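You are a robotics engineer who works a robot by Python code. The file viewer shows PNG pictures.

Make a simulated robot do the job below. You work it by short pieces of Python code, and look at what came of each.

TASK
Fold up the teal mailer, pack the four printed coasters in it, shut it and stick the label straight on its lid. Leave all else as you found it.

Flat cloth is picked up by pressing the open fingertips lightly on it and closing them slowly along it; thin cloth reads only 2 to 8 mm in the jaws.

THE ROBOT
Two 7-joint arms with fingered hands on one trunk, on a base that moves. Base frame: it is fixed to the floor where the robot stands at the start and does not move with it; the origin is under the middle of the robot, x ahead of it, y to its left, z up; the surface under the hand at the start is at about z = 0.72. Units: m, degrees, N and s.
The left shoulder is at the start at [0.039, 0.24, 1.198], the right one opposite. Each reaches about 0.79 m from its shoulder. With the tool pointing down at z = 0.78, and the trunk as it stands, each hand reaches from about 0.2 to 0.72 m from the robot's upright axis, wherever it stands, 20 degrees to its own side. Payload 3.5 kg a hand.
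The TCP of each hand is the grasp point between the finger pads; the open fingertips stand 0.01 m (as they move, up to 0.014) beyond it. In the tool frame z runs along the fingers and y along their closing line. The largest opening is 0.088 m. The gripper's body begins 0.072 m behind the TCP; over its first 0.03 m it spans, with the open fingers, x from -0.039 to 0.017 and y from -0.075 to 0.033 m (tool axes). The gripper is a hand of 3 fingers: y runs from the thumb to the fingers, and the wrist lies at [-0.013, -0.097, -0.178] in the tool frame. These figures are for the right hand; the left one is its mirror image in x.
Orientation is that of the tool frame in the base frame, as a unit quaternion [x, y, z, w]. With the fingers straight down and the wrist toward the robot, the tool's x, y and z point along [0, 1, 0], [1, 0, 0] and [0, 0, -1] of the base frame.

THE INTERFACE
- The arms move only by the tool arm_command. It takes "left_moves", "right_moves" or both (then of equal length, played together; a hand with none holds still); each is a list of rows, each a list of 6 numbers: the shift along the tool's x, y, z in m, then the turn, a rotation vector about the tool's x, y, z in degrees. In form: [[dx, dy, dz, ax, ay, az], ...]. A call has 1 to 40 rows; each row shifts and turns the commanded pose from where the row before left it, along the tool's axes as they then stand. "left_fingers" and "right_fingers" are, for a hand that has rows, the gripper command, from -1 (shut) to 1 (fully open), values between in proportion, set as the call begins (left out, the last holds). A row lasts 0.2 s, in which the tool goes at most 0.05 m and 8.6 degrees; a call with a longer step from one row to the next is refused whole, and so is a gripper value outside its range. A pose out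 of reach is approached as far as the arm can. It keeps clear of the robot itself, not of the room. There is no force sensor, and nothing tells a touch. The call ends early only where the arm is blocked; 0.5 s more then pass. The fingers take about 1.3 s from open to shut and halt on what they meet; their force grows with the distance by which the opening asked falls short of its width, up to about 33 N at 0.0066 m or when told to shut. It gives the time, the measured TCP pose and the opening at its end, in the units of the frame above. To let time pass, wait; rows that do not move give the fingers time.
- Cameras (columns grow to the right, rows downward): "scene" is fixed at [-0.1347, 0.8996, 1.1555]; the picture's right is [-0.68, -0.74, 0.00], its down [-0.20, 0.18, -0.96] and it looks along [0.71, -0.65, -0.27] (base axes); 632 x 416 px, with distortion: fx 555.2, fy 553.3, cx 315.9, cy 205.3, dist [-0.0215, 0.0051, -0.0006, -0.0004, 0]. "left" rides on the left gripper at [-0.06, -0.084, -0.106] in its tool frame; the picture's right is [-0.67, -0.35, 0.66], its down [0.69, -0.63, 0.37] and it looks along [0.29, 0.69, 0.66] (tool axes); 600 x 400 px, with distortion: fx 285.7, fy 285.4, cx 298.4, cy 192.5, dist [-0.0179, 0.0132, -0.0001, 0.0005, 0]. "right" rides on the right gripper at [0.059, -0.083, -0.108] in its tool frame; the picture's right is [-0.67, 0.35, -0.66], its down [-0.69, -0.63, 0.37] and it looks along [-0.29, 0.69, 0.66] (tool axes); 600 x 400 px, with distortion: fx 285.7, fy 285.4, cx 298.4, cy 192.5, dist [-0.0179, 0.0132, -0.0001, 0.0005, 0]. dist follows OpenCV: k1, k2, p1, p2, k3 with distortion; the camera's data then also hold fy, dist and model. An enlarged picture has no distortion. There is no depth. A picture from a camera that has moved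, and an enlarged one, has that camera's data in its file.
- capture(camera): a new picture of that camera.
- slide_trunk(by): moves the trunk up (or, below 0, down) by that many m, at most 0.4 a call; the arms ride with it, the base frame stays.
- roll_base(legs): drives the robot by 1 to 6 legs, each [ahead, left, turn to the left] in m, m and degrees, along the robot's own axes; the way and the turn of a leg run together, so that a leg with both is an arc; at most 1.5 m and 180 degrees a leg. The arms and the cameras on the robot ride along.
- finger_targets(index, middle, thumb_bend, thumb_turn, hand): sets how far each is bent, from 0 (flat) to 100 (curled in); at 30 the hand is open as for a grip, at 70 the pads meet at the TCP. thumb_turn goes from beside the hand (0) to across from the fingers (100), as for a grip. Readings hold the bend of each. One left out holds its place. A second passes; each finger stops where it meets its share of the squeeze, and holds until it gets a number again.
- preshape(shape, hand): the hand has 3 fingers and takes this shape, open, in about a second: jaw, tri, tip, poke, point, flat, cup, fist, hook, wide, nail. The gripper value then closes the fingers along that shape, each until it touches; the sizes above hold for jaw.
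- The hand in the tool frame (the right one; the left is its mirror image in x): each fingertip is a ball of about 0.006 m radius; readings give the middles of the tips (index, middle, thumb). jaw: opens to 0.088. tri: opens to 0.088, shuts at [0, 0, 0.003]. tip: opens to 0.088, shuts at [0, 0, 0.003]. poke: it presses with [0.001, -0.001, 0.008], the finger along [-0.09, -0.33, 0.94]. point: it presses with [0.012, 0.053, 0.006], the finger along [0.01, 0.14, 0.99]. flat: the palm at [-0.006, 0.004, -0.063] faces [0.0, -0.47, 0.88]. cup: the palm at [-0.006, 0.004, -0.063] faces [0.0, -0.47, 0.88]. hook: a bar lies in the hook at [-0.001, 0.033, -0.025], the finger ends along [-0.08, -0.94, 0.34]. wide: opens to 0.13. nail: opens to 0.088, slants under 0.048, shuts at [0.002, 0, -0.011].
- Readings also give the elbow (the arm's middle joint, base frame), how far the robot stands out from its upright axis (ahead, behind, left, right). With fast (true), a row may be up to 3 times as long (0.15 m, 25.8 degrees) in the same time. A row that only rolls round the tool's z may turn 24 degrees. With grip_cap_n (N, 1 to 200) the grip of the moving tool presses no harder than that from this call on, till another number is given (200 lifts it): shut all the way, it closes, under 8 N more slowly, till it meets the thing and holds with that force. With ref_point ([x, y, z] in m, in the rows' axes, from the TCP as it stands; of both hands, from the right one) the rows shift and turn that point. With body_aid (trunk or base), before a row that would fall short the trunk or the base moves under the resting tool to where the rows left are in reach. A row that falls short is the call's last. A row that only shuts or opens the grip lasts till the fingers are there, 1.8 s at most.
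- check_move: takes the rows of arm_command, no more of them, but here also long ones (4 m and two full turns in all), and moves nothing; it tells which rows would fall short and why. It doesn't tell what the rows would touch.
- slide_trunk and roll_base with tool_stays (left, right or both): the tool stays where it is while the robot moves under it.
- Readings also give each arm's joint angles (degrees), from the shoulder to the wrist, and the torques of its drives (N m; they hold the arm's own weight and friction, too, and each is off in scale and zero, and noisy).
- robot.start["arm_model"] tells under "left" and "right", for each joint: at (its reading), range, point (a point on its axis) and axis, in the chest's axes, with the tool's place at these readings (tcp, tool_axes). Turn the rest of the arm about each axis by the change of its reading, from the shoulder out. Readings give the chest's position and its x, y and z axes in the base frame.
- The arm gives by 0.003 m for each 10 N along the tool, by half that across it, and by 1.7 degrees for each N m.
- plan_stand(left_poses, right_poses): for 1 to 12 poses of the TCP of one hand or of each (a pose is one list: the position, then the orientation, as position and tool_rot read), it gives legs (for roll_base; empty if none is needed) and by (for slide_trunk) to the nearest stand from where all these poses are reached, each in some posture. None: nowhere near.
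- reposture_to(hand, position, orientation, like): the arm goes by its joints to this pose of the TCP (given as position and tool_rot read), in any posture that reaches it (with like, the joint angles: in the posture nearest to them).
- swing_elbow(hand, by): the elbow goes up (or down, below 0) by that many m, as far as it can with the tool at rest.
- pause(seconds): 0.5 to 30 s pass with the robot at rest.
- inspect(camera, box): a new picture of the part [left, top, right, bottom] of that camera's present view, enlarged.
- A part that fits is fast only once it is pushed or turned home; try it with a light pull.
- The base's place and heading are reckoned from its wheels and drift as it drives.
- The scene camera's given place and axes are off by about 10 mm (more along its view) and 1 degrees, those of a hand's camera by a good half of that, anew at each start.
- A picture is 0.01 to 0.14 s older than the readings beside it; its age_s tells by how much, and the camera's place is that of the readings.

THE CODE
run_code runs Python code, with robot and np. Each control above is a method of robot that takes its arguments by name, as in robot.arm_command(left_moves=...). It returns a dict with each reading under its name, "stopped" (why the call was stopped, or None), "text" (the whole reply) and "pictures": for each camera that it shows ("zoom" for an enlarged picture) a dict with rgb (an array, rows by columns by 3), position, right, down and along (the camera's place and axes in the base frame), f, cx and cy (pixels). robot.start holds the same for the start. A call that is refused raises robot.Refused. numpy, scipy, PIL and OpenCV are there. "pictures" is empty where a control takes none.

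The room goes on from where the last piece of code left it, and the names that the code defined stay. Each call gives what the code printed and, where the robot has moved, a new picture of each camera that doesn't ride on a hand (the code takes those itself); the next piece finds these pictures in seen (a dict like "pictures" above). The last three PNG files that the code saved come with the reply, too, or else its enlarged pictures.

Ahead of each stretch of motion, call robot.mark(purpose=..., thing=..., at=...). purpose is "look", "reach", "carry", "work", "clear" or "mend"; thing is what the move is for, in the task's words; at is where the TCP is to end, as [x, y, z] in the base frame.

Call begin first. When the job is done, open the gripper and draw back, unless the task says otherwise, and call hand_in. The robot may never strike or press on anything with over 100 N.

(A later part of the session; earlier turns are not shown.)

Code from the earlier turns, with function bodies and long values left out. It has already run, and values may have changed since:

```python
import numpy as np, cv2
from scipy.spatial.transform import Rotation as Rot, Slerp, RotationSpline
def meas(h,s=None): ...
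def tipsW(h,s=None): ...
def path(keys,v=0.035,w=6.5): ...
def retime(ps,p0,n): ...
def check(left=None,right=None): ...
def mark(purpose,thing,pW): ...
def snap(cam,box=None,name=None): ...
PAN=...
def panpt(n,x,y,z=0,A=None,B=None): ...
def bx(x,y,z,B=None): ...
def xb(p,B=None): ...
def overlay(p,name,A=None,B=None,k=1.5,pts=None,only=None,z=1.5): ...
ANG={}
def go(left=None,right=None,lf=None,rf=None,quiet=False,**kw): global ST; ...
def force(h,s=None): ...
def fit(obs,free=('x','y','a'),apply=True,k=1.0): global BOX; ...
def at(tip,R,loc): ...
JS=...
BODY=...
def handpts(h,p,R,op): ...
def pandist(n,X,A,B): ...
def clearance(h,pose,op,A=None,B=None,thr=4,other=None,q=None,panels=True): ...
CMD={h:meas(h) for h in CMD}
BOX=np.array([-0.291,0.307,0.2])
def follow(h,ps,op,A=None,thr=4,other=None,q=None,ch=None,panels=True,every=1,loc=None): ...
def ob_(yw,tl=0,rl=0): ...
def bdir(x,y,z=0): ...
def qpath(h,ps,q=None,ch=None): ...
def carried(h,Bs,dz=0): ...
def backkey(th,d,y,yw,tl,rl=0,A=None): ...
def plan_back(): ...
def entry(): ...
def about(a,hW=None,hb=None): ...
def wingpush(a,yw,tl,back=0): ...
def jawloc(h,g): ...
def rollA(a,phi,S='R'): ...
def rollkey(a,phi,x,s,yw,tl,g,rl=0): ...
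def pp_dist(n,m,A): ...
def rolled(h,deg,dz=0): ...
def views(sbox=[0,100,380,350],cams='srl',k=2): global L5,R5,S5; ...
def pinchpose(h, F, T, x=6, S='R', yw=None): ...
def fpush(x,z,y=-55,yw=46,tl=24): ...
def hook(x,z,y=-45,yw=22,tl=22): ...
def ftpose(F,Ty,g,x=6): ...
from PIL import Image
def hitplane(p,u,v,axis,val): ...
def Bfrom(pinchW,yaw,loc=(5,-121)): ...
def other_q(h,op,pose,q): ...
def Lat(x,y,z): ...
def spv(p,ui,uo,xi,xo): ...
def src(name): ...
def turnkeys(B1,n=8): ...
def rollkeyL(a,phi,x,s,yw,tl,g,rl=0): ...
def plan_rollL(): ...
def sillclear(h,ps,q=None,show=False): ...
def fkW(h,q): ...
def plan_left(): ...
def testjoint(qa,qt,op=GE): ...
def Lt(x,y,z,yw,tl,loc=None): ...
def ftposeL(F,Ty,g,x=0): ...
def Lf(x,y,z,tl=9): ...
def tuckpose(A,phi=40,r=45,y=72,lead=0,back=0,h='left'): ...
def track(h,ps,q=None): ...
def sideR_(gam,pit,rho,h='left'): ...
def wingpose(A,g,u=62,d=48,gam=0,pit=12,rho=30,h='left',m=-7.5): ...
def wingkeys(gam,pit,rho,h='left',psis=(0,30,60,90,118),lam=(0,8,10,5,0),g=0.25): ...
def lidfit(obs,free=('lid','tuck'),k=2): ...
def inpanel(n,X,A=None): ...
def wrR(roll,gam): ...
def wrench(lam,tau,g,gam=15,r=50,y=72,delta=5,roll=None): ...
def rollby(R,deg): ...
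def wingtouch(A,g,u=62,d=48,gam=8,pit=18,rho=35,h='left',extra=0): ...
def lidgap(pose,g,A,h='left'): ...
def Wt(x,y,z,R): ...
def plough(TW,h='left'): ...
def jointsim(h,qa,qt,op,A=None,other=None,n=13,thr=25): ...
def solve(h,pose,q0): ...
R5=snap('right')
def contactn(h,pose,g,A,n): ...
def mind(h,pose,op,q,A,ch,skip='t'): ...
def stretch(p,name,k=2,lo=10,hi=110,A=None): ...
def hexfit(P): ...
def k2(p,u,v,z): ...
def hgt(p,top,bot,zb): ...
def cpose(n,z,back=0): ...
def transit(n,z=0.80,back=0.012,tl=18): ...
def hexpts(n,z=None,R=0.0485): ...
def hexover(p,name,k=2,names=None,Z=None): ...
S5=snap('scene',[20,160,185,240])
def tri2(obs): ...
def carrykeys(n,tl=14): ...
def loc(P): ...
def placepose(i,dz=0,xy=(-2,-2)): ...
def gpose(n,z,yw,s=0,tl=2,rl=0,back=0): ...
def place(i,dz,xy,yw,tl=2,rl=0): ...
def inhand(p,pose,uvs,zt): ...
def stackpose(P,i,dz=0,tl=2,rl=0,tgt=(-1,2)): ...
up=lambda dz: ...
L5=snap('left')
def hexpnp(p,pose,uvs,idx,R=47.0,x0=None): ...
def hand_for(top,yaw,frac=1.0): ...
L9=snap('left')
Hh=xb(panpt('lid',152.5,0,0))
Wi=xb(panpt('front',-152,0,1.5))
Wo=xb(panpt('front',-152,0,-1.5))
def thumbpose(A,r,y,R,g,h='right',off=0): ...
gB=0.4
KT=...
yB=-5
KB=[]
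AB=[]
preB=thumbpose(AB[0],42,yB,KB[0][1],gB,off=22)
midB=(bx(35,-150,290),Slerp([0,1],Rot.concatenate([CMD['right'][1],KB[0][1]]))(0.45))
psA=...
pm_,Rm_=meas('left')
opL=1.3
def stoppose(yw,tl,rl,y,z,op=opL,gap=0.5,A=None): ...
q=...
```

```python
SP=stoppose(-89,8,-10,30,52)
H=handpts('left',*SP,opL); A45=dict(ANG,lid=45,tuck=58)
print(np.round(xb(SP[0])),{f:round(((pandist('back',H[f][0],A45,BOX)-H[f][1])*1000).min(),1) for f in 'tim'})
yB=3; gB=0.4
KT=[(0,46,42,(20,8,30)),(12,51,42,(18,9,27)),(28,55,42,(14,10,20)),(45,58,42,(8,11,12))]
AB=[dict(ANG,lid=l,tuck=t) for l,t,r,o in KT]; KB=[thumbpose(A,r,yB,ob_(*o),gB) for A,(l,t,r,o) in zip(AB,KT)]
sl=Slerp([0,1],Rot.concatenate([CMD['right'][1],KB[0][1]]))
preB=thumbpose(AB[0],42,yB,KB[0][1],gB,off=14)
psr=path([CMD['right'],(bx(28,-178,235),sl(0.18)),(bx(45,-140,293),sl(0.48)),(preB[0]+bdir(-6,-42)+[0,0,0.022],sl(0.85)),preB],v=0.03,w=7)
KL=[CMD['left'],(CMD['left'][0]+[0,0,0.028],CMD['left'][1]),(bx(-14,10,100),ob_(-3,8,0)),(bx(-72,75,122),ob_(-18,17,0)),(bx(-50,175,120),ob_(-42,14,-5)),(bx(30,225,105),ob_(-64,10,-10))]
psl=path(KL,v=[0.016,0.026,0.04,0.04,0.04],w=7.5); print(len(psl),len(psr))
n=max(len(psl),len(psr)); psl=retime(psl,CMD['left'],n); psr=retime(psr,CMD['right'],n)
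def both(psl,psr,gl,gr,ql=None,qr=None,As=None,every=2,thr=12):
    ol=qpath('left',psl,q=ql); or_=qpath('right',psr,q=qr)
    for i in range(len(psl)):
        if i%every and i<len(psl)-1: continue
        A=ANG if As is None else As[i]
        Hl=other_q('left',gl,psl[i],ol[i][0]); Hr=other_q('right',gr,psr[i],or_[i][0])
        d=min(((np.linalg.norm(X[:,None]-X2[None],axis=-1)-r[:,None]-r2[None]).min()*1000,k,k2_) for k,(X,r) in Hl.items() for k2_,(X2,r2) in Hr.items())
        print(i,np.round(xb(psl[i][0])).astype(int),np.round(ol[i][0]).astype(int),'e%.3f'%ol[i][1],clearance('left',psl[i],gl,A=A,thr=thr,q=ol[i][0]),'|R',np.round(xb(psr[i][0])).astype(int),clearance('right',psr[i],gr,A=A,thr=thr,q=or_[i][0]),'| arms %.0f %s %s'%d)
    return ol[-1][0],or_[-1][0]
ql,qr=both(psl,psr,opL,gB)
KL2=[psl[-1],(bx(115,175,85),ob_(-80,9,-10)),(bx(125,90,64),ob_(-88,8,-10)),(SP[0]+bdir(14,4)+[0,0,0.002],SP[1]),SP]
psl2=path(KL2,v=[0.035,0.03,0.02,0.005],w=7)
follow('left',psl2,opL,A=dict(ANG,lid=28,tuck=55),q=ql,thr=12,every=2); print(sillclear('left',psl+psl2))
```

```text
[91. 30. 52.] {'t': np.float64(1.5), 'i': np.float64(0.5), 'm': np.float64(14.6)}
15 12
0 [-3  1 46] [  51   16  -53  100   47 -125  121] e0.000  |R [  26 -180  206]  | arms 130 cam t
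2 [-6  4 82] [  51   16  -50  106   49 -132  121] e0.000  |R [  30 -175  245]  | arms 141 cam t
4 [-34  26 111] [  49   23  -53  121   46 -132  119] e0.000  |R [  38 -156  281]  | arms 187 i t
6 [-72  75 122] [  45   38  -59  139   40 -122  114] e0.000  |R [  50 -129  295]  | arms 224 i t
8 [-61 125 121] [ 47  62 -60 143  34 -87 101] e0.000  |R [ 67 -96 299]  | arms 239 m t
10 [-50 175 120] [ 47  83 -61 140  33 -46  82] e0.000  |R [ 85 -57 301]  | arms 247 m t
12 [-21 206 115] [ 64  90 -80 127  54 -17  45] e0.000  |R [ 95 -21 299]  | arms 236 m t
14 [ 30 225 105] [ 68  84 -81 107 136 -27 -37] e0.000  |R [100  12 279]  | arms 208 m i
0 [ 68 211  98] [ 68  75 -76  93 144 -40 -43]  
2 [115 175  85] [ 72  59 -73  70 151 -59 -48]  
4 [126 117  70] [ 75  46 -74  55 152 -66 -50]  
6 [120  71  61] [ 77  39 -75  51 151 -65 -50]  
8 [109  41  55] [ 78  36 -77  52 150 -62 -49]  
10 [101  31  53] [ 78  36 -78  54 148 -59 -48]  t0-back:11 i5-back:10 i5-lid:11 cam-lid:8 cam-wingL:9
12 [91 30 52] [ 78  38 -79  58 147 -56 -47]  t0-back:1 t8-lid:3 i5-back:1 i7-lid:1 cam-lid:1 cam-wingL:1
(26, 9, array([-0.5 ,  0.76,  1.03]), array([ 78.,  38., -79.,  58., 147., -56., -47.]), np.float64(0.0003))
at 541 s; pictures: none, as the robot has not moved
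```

```python
SP=stoppose(-89,12,-10,30,52)
H=handpts('left',*SP,opL); print(np.round(xb(SP[0])),{f:round(((pandist('back',H[f][0],A45,BOX)-H[f][1])*1000).min(),1) for f in 'tim'},np.round(xb(H['i'][0][0])),clearance('left',SP,opL,A=A45,thr=15))
KL=[CMD['left'],(CMD['left'][0]+[0,0,0.028],CMD['left'][1]),(bx(-14,10,100),ob_(0,8,0)),(bx(-74,75,122),ob_(-4,17,0)),(bx(-48,175,116),ob_(-8,10,0)),(bx(45,212,102),ob_(-28,3,-3))]
psl=path(KL,v=[0.016,0.026,0.04,0.04,0.04],w=7.5)
psr=path([CMD['right'],(bx(28,-178,235),sl(0.18)),(bx(45,-140,293),sl(0.48)),(preB[0]+bdir(-6,-42)+[0,0,0.022],sl(0.85)),preB],v=0.03,w=7)
n=max(len(psl),len(psr)); psl=retime(psl,CMD['left'],n); psr=retime(psr,CMD['right'],n)
ql,qr=both(psl,psr,opL,gB)
KL2=[psl[-1],(bx(128,178,84),ob_(-60,6,-8)),(bx(138,95,64),ob_(-82,10,-10)),(SP[0]+bdir(16,6)+[0,0,0.002],SP[1]),SP]
psl2=path(KL2,v=[0.035,0.03,0.02,0.005],w=7)
follow('left',psl2,opL,A=dict(ANG,lid=28,tuck=55),q=ql,thr=12,every=2); print(sillclear('left',psl+psl2))
r=check(left=psl,right=psr)
```

```text
[91. 30. 52.] {'t': np.float64(0.5), 'i': np.float64(0.7), 'm': np.float64(15.0)} [ 88. -25.  62.] t0-back:1 t9-lid:3 i5-back:1 i5-lid:1 m0-back:15
0 [-3  1 46] [  51   16  -53  100   47 -125  121] e0.000  |R [  26 -180  208]  | arms 131 cam t
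2 [-6  4 82] [  51   15  -50  105   49 -133  122] e0.000  |R [  30 -174  249]  | arms 140 cam t
4 [-34  25 111] [  47   18  -52  119   46 -141  124] e0.000  |R [  40 -152  285]  | arms 185 cam t
6 [-74  75 122] [  39   25  -55  135   42 -145  126] e0.000  |R [  54 -122  296]  | arms 220 i t
8 [-57 146 119] [  38   45  -50  142   48 -129  120] e0.000  |R [ 73 -83 300] t0-tuck:10 | arms 249 i t
10 [-35 192 113] [  38   62  -45  141   50 -103  108] e0.000  |R [ 90 -43 301]  | arms 254 i t
12 [ 14 212 106] [ 41  71 -44 129  55 -74  83] e0.000  |R [ 98  -5 292]  | arms 228 i t
13 [ 45 212 102] [ 45  71 -46 120  62 -63  66] e0.000  |R [100  12 279]  | arms 202 i i
0 [ 67 207  99] [ 48  70 -48 112  69 -55  50]  
2 [104 193  92] [ 54  66 -51  96  91 -48  16]  
4 [128 178  84] [ 57  58 -49  81 112 -54 -12]  
6 [139 141  74] [ 61  47 -48  66 123 -65 -29]  
8 [138  95  64] [ 66  37 -47  52 129 -73 -38]  
10 [123  58  58] [ 67  33 -47  50 129 -74 -41]  
12 [107  36  54] [ 66  31 -48  52 128 -73 -41]  
14 [98 31 53] [ 65  32 -49  56 126 -71 -39]  t0-back:8 t9-lid:9 i5-back:8 i5-lid:8 cam-lid:9 cam-wingL:8
16 [91 30 52] [ 64  33 -49  59 125 -69 -38]  t0-back:1 t9-lid:2 i5-back:1 i5-lid:1 cam-lid:6 cam-wingL:5
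(25, 12, array([-0.5 ,  0.76,  1.02]), array([ 64.,  33., -49.,  59., 125., -69., -38.]), np.float64(0.0003))
every row is in reach
left fingertips at the last pose, as now bent (base frame): [[1.046, 0.338, 0.825], [1.06, 0.333, 0.826], [1.07, 0.445, 0.822]]
right fingertips at the last pose, as now bent (base frame): [[0.914, 0.249, 1.005], [0.905, 0.241, 0.998], [0.87, 0.304, 0.995]]
at 541 s; pictures: scene
```

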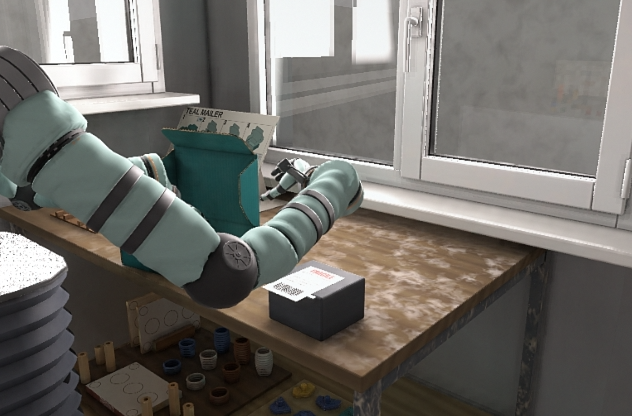

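```python
KL=[CMD['left'],(CMD['left'][0]+[0,0,0.028],CMD['left'][1]),(bx(-14,10,100),ob_(0,8,0)),(bx(-74,72,122),ob_(0,17,0)),(bx(-52,152,116),ob_(0,12,-3)),(bx(10,178,105),ob_(-6,6,-6)),(bx(70,182,95),ob_(-20,3,-8))]
psl=path(KL,v=[0.016,0.026,0.04,0.04,0.035,0.035],w=7.5)
psr=path([CMD['right'],(bx(28,-180,238),sl(0.18)),(bx(50,-142,302),sl(0.48)),(preB[0]+bdir(-2,-42)+[0,0,0.026],sl(0.85)),preB],v=0.03,w=7)
n=max(len(psl),len(psr)); psl=retime(psl,CMD['left'],n); psr=retime(psr,CMD['right'],n)
ql,qr=both(psl,psr,opL,gB,every=1,thr=15)
KL2=[psl[-1],(bx(135,160,82),ob_(-52,6,-10)),(bx(142,90,64),ob_(-80,10,-10)),(SP[0]+bdir(18,6)+[0,0,0.002],SP[1]),SP]
psl2=path(KL2,v=[0.035,0.03,0.02,0.005],w=7)
follow('left',psl2,opL,A=dict(ANG,lid=15,tuck=55),q=ql,thr=15,every=2); print(sillclear('left',psl+psl2))
```

```text
0 [-3  1 46] [  51   16  -53  100   47 -125  121] e0.000  |R [  26 -180  207]  | arms 131 cam t
1 [-3  1 61] [  51   15  -51  101   49 -128  122] e0.000  |R [  27 -180  228]  | arms 134 cam t
2 [-6  4 82] [  51   16  -50  105   49 -132  122] e0.000  |R [  30 -177  249]  | arms 143 cam t
3 [-14  10 100] [  50   17  -50  111   48 -136  123] e0.000  |R [  35 -171  270]  | arms 160 cam t
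4 [-34  25 111] [  46   17  -51  118   46 -142  125] e0.000  |R [  41 -159  290]  | arms 190 cam t
5 [-62  49 119] [  41   18  -53  127   43 -149  128] e0.000  |R [  48 -145  300]  | arms 213 i t
6 [-74  72 122] [  38   21  -54  132   41 -151  128] e0.000  |R [  56 -131  303]  | arms 228 i t
7 [-68  97 121] [  37   27  -52  136   44 -148  128] e0.000  |R [  64 -115  304]  | arms 238 i t
8 [-60 126 119] [  36   35  -49  139   47 -141  127] e0.000  |R [ 73 -97 304]  | arms 249 i t
9 [-52 152 116] [  36   43  -47  141   49 -132  125] e0.000  |R [ 82 -77 305]  | arms 257 i t
10 [-25 169 111] [  38   53  -44  137   50 -115  118] e0.000  |R [ 89 -58 305]  | arms 252 i t
11 [ 10 178 105] [ 40  58 -43 130  52 -97 106] e0.000  |R [ 95 -39 305]  | arms 233 cam t
12 [ 33 181 101] [ 42  60 -42 124  54 -86  96] e0.000  |R [ 99 -21 302]  | arms 216 cam t
13 [ 54 183  98] [ 43  62 -42 119  57 -77  85] e0.000  |R [100  -4 293]  | arms 199 cam t
14 [ 70 182  95] [ 45  62 -43 113  60 -69  74] e0.000  |R [100  12 279] t0-tuck:12 | arms 181 i i
0 [ 87 178  93] [ 48  62 -44 108  65 -62  61]  
2 [116 169  88] [ 52  60 -47  95  81 -52  32]  
4 [135 160  82] [ 56  55 -47  82 101 -53   2]  
6 [143 130  73] [ 60  46 -44  67 117 -63 -22]  
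8 [142  90  64] [ 65  36 -43  52 124 -73 -36]  
10 [126  57  58] [ 66  31 -43  49 126 -76 -40]  
12 [109  36  54] [ 65  30 -44  51 125 -75 -40]  cam-lid:12 cam-wingL:10
14 [99 31 53] [ 64  30 -45  55 123 -73 -38]  t0-back:8 t9-lid:10 i5-back:9 i5-lid:9 cam-lid:7 cam-wingL:5
16 [91 30 52] [ 63  31 -45  59 122 -72 -36]  t0-back:1 t9-lid:2 i5-back:1 i5-lid:1 m0-back:15 cam-lid:7 cam-wingL:5
(53, 13, array([-0.48,  0.74,  0.98]), array([ 63.,  31., -45.,  59., 122., -72., -36.]), np.float64(0.0003))
at 541 s; pictures: none, as the robot has not moved
```

```python
mark('reach','lid and tuck flap of the teal mailer',psr[-1][0])
go(left=psl,right=psr,rf=gB,grip_cap_n=200)
print(np.round(xb(tipsW('right')),1))
views([60,90,360,300])
```

```text
left W [-0.178   0.4684  0.8151] err mm [ 2.   0.  -0.5] rot [-0.2  0.3 -0. ] gap 0.1015 bend [27.0, 26.0, 3.0, 99.0] q [ 43  59 -39 113  61 -73  72] elbow [-0.47  0.73  0.98]
right W [-0.1145  0.31    1.0018] err mm [3.4 2.2 1.7] rot [ 0.1  0.4 -0.1] gap 0.0593 bend [42.0, 42.0, 44.0, 99.0] q [ 80  35 -44  84  91 -68  58] elbow [-0.34 -0.05  1.05]
[[136.3  29.7 285. ]
 [140.7  17.5 278.5]
 [ 67.7   4.9 275.3]]
at 545 s; pictures: scene, o1.png, o2.png, o3.png
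```

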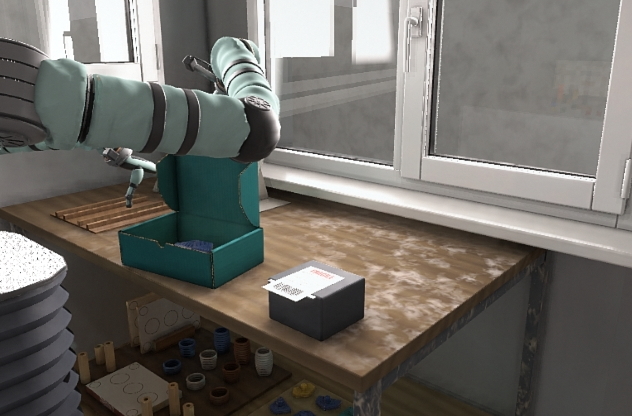

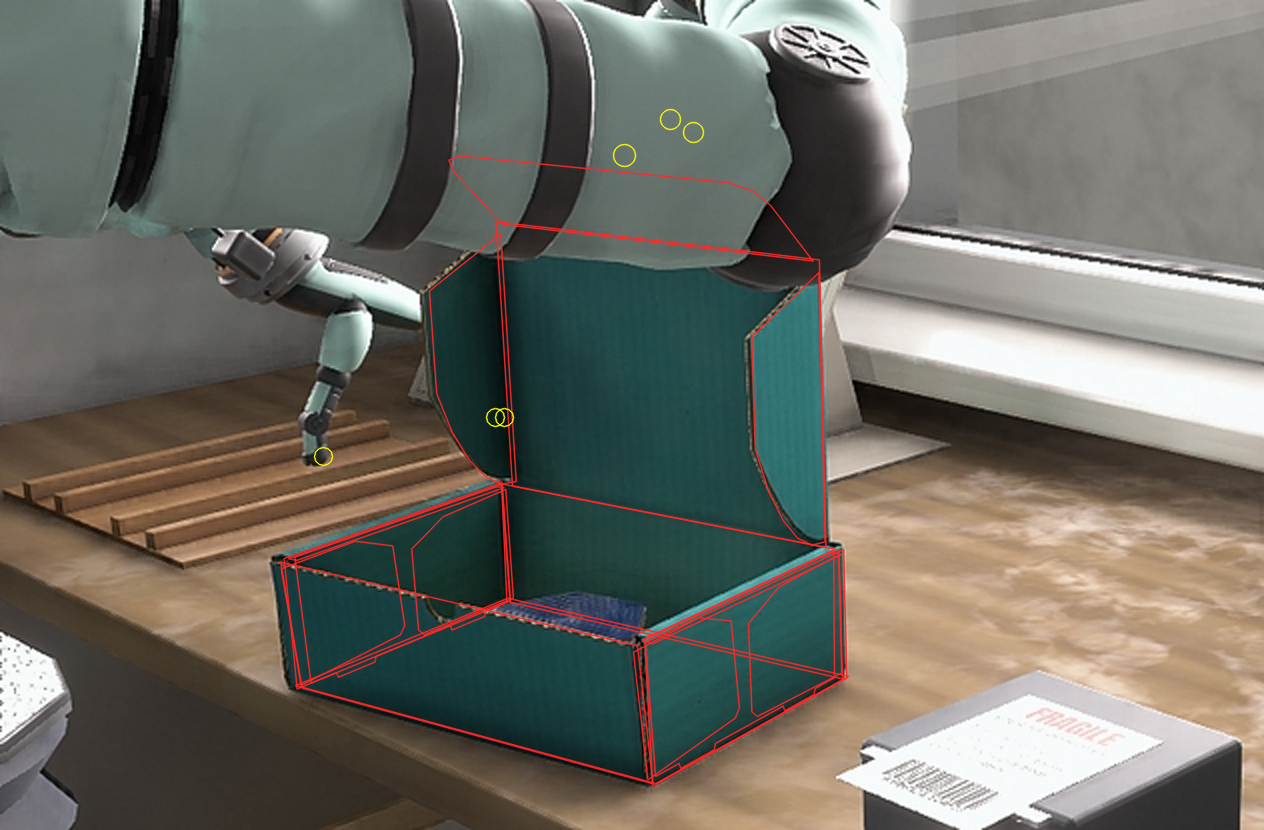

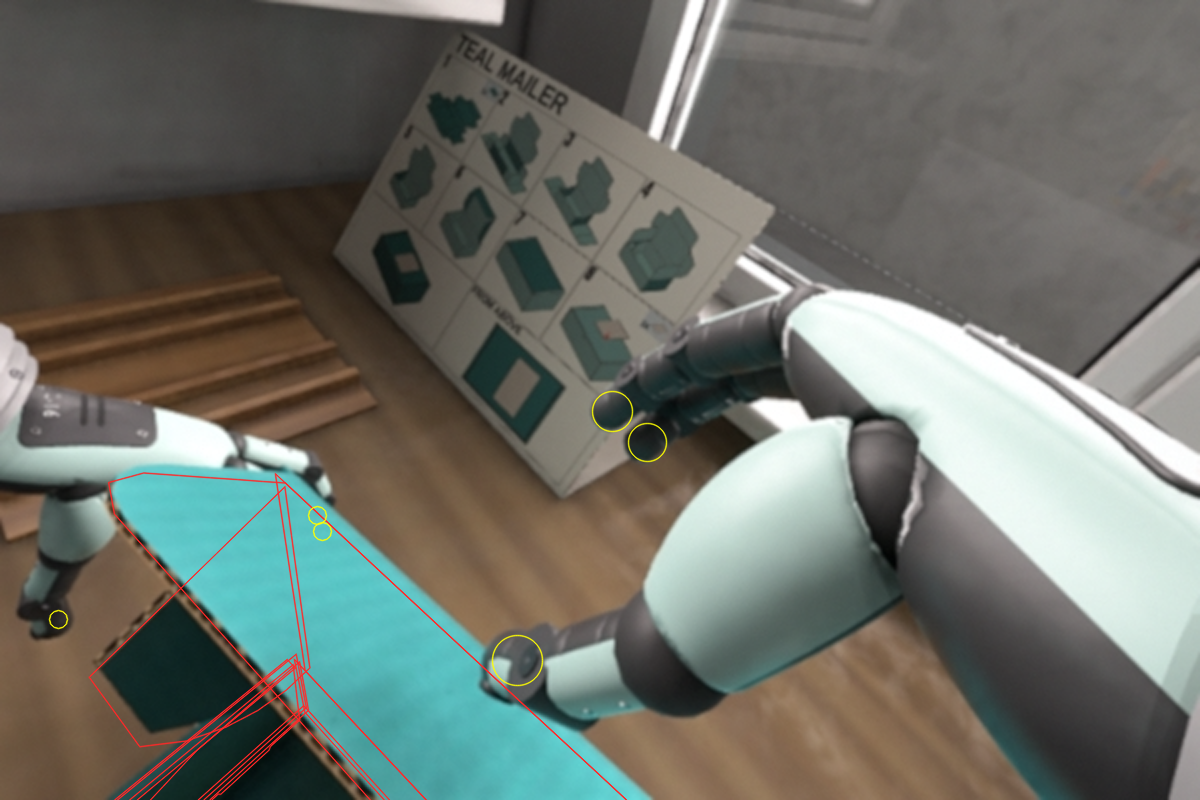

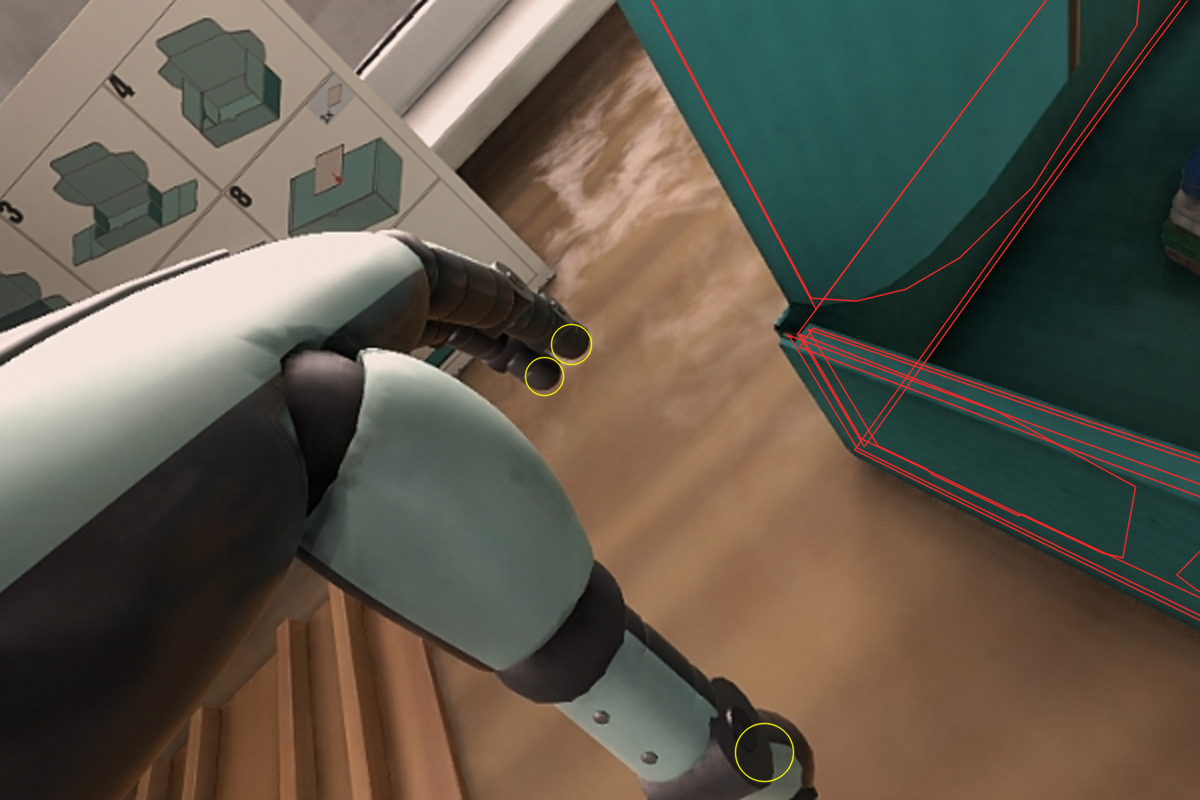

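```python
CD=snap('right',[215,135,305,235]); Image.fromarray(CD['rgb']).resize((CD['rgb'].shape[1]*2,CD['rgb'].shape[0]*2),Image.BICUBIC).save('o1.png')
CD2=snap('right',[170,105,230,160]); Image.fromarray(CD2['rgb']).resize((CD2['rgb'].shape[1]*2,CD2['rgb'].shape[0]*2),Image.BICUBIC).save('o2.png')
obs=[(S5,'base',(-81,-124.5,-1.5),(650,785)),(S5,'base',(81,-124.5,-1.5),(846,680)),(S5,'base',(-81,124.5,-1.5),(290,688)),(S5,'wingR',(279,-176,0),(747,334)),(S5,'wingR',(222,-176,0),(750,452)),(S5,'wingL',(279,176,0),(423,293)),
     (S5,'front',(-152,120,0),(273,563)),(S5,'front',(-152,-120,0),(634,641))]
A,B=fit(obs,free=('x','y','a','wingL','wingR','front'),k=2,apply=False)
obs=[(L5,'base',(81,124.5,-1.5),(855,453)),(L5,'wingL',(222,176,0),(1073,72)),(L5,'back',(152.5,120,-1.5),(777,328)),(R5,'wingL',(279,176,0),(96,664)),(R5,'lid',(307,111.5,-1.5),(291,468)),(R5,'tuck',(371,90,0),(109,487))]
A,B=fit(obs,free=('x','y','wingL','lid','tuck'),k=2,apply=False)
```

```text
{'x': -213.5, 'y': 280.1, 'a': 11.5, 'wingL': 98.0, 'wingR': 86.0, 'front': 86.2} res mm [[0.8, 1.6], [0.5, -0.8], [-1.7, 0.8], [0.0, 0.5], [0.3, -2.5], [0.2, -1.9], [0.9, -1.2], [-1.0, 1.3]]
{'x': -210.4, 'y': 278.1, 'wingL': 95.4, 'lid': -0.1, 'tuck': 45.3} res mm [[-5.7, 0.2], [2.7, -1.8], [0.0, 0.7], [-3.1, -1.1], [-1.7, -1.8], [4.7, 3.4]]
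at 545 s; pictures: o1.png, o2.png
```

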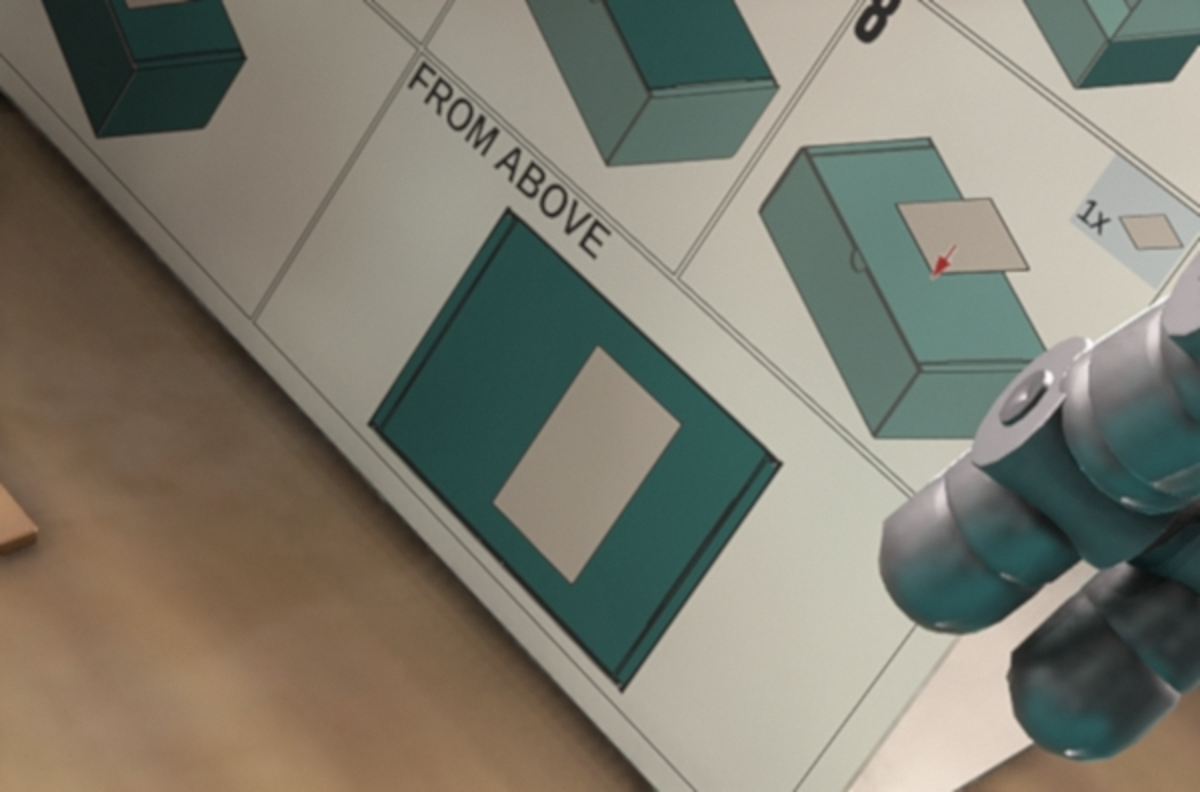

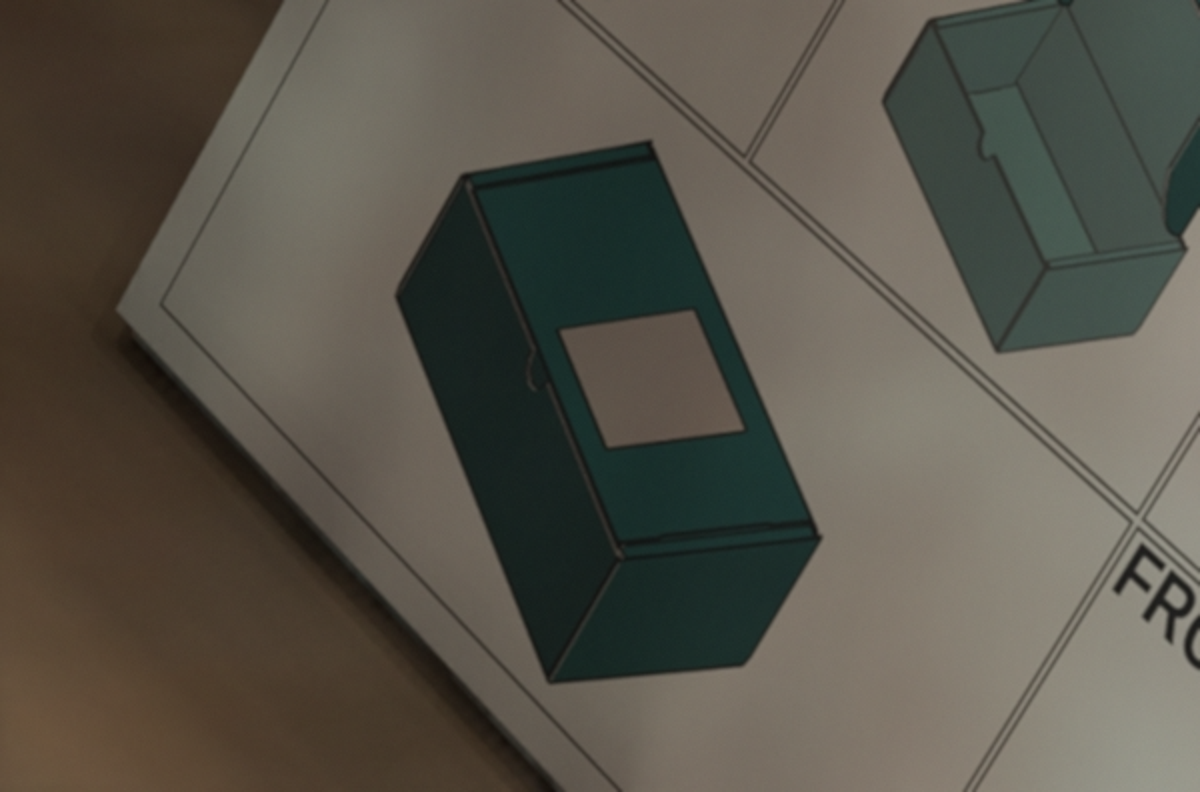

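```python
Hm=cv2.getPerspectiveTransform(np.float32([(508,208),(781,464),(622,691),(370,424)]),np.float32([(81,124.5),(81,-124.5),(-81,-124.5),(-81,124.5)]))
LABT=cv2.perspectiveTransform(np.float32([[(598,345),(681,425),(572,584),(494,502)]]),Hm)[0]; print(np.round(LABT,1),LABT.mean(0))
BOX=np.array([-0.2122,0.2785,11.3]); ANG.update(lid=-0.3,wingL=98,wingR=86,front=86)
SP=stoppose(-89,12,-10,30,52)
KT=[(0,46,42,(20,8,30)),(12,51,42,(18,9,27)),(28,55,42,(14,10,20)),(45,58,42,(8,11,12))]
AB=[dict(ANG,lid=l,tuck=t) for l,t,r,o in KT]; KB=[thumbpose(A,r,yB,ob_(*o),gB) for A,(l,t,r,o) in zip(AB,KT)]
ERR=np.array([0.003,0.0015,0.001])
KBc=[(k[0]-ERR,k[1]) for k in KB]
psr=path([CMD['right']]+KBc[:3],v=[0.008,0.011,0.011],w=5)
KL2=[CMD['left'],(bx(135,160,82),ob_(-52,6,-10)),(bx(145,92,64),ob_(-80,10,-10))]
psl=path(KL2,v=0.03,w=6.5); print(len(psl),len(psr))
n=max(len(psl),len(psr)); psl=retime(psl,CMD['left'],n); psr=retime(psr,CMD['right'],n)
As=[dict(ANG,lid=max(0,28*(i-2)/(n-3)),tuck=46+9*max(0,(i-2)/(n-3))) for i in range(n)]
both(psl,psr,opL,gB,As=As,thr=12)
```

```text
[[ 57.8  17.5]
 [ 57.5 -58.4]
 [-57.7 -58.2]
 [-57.4  17.4]] [  0.05949879 -20.444944  ]
10 12
0 [ 83 177  93] [ 44  59 -39 108  65 -66  60] e0.000  |R [ 96  11 276] t0-tuck:9 | arms 173 i i
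2 [109 170  89] [ 48  58 -41  97  77 -57  36] e0.000  |R [ 87  11 268] t0-tuck:-3 | arms 161 i i
4 [128 163  84] [ 52  55 -42  87  92 -55  13] e0.000  |R [ 68  11 263] t0-tuck:-2 | arms 160 i i
6 [140 155  79] [ 54  50 -41  76 105 -59  -6] e0.000  |R [ 46  10 257] t0-tuck:-2 | arms 164 i i
8 [146 135  74] [ 58  44 -40  66 113 -66 -20] e0.000  |R [ 26   9 248] t0-tuck:-1 | arms 161 i i
10 [147 107  67] [ 62  37 -39  55 119 -73 -31] e0.000  |R [  8   9 237] t0-tuck:-1 | arms 155 i m
11 [145  92  64] [ 64  34 -39  50 121 -76 -36] e0.000  |R [ -1   8 230] t0-tuck:-1 | arms 150 i m
at 545 s; pictures: none, as the robot has not moved
```

```python
mark('work','lid of the teal mailer',psr[-1][0])
go(left=psl,right=psr)
print(np.round(xb(tipsW('right')),1),force('right')[0])
ANG.update(lid=28,tuck=55)
views([100,130,300,300])
```

```text
left W [-0.0853  0.3951  0.783 ] err mm [ 2.8 -2.  -1.6] rot [-0.5  0.1 -0.4] gap 0.1015 bend [27.0, 26.0, 3.0, 99.0] q [ 64  33 -36  50 120 -78 -35] elbow [-0.37  0.6   0.97]
right W [-0.2132  0.2879  0.9522] err mm [1.8 1.6 1.6] rot [0.2 0.  0.2] gap 0.0637 bend [42.0, 42.0, 39.0, 99.0] q [ 72  43 -51 117  69 -79  90] elbow [-0.37 -0.09  1.02]
[[ 34.9  22.1 236.1]
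 [ 38.4   8.6 232. ]
 [-35.4   3.3 223.2]] [-2.4 -1.5  1.9]
at 549 s; pictures: scene, o1.png, o2.png, o3.png
```

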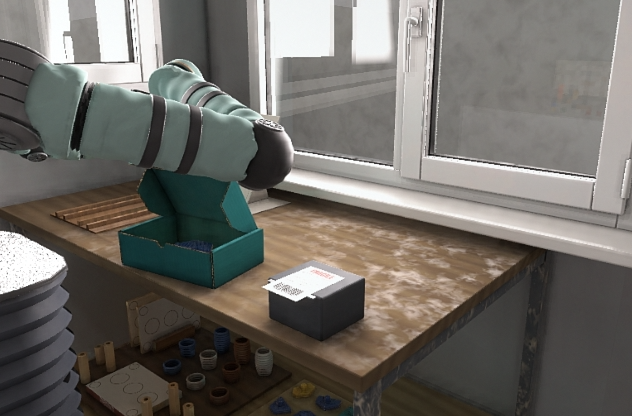

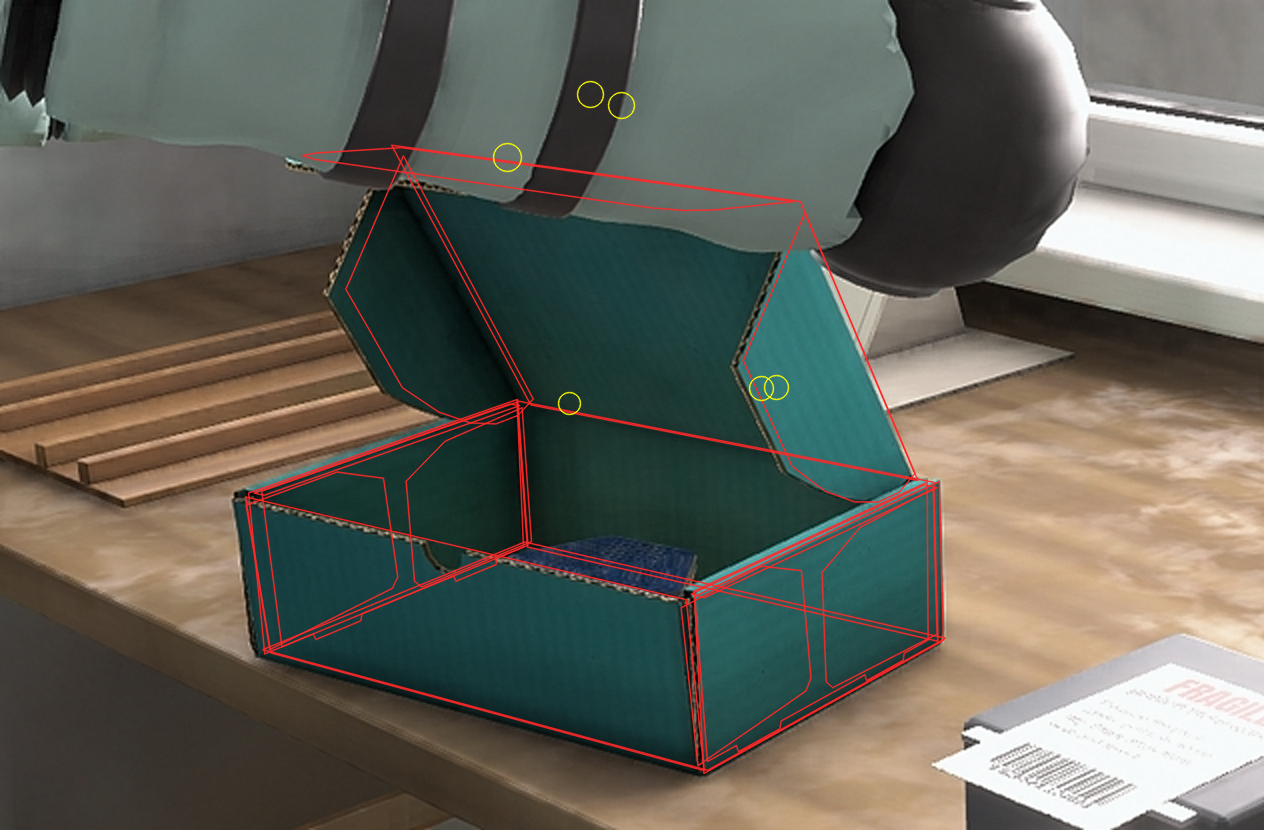

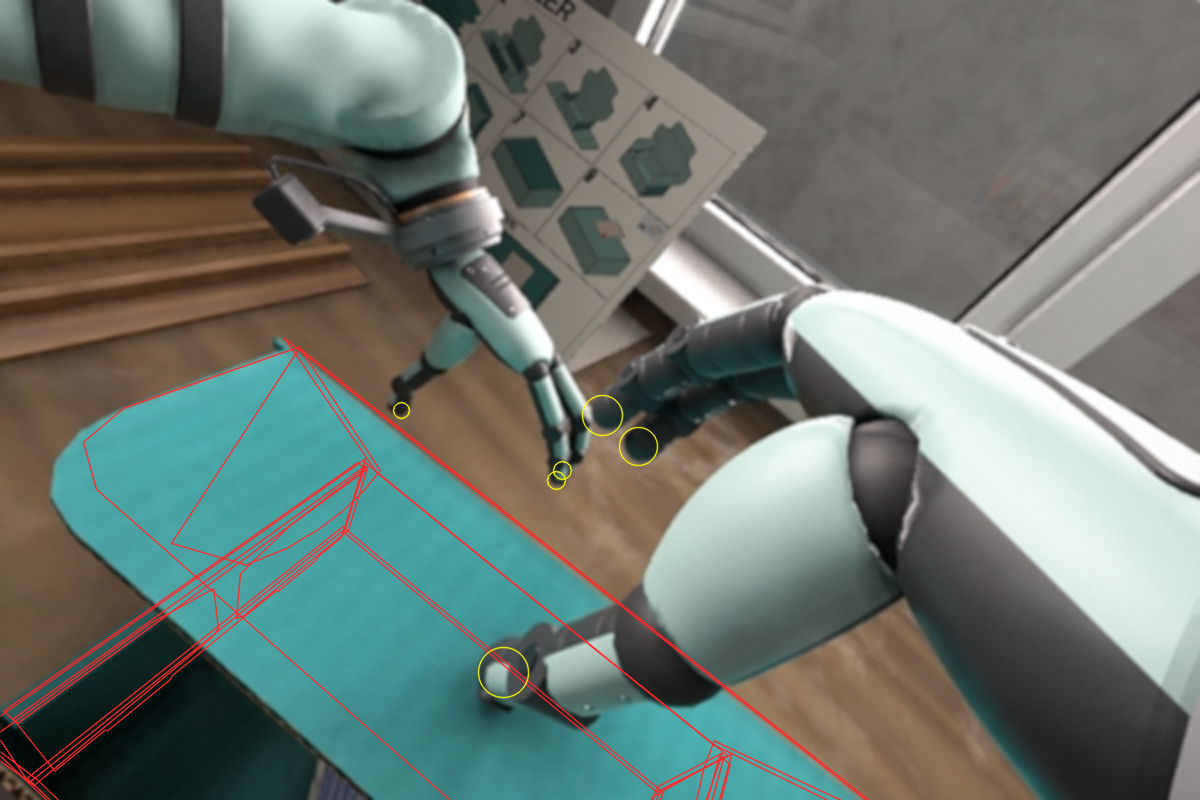

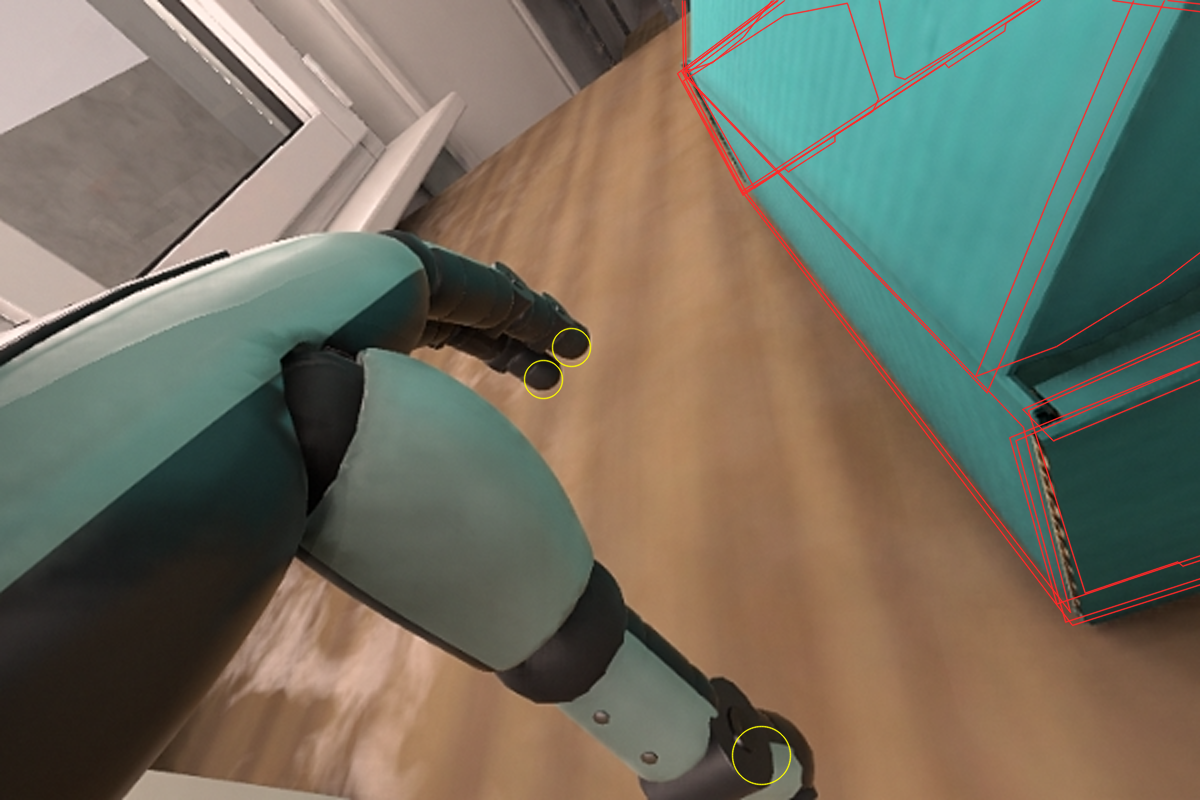

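```python
obs=[(S5,'base',(-81,-124.5,-1.5),(703,774)),(S5,'base',(81,-124.5,-1.5),(943,642)),(S5,'base',(-81,124.5,-1.5),(255,655)),(S5,'wingR',(279,-176,0),(735,366)),(S5,'wingL',(279,176,0),(326,293)),
     (R5,'lid',(307,111.5,-1.5),(281,340)),(R5,'tuck',(371,90,-1.5),(52,497)),(L5,'base',(81,124.5,-1.5),(1086,628)),(L5,'back',(152.5,120,-1.5),(1030,420)),(L5,'lid',(152.5,111.5,-1.5),(1004,372))]
A,B=fit(obs,free=('x','y','a','lid','tuck','back'),k=2,apply=False)
print(np.round(inpanel('tuck',tipsW('right')[2],A),1))
z=snap('scene',[215,205,275,250]); overlay(z,'o1.png',A=A,B=B,k=2,only=[])
overlay(R5,'o2.png',A=A,B=B,k=2,z=-1.5,only=['lid','tuck','front','spL','sideL']); overlay(L5,'o3.png',A=A,B=B,k=2,z=-1.5,only=['lid','back','wingL','spL','sideL'])
```

```text
{'x': -215.0, 'y': 277.9, 'a': 11.1, 'lid': 26.0, 'tuck': 54.1, 'back': 92.3} res mm [[-0.4, 3.2], [1.4, 1.9], [-0.9, 1.3], [-0.1, 0.2], [2.5, 0.2], [-2.5, 0.0], [1.4, 0.1], [-1.1, 1.7], [1.7, -0.5], [-0.3, 1.0]]
[346.9   3.3  -7.6]
at 549 s; pictures: o1.png, o2.png, o3.png
```

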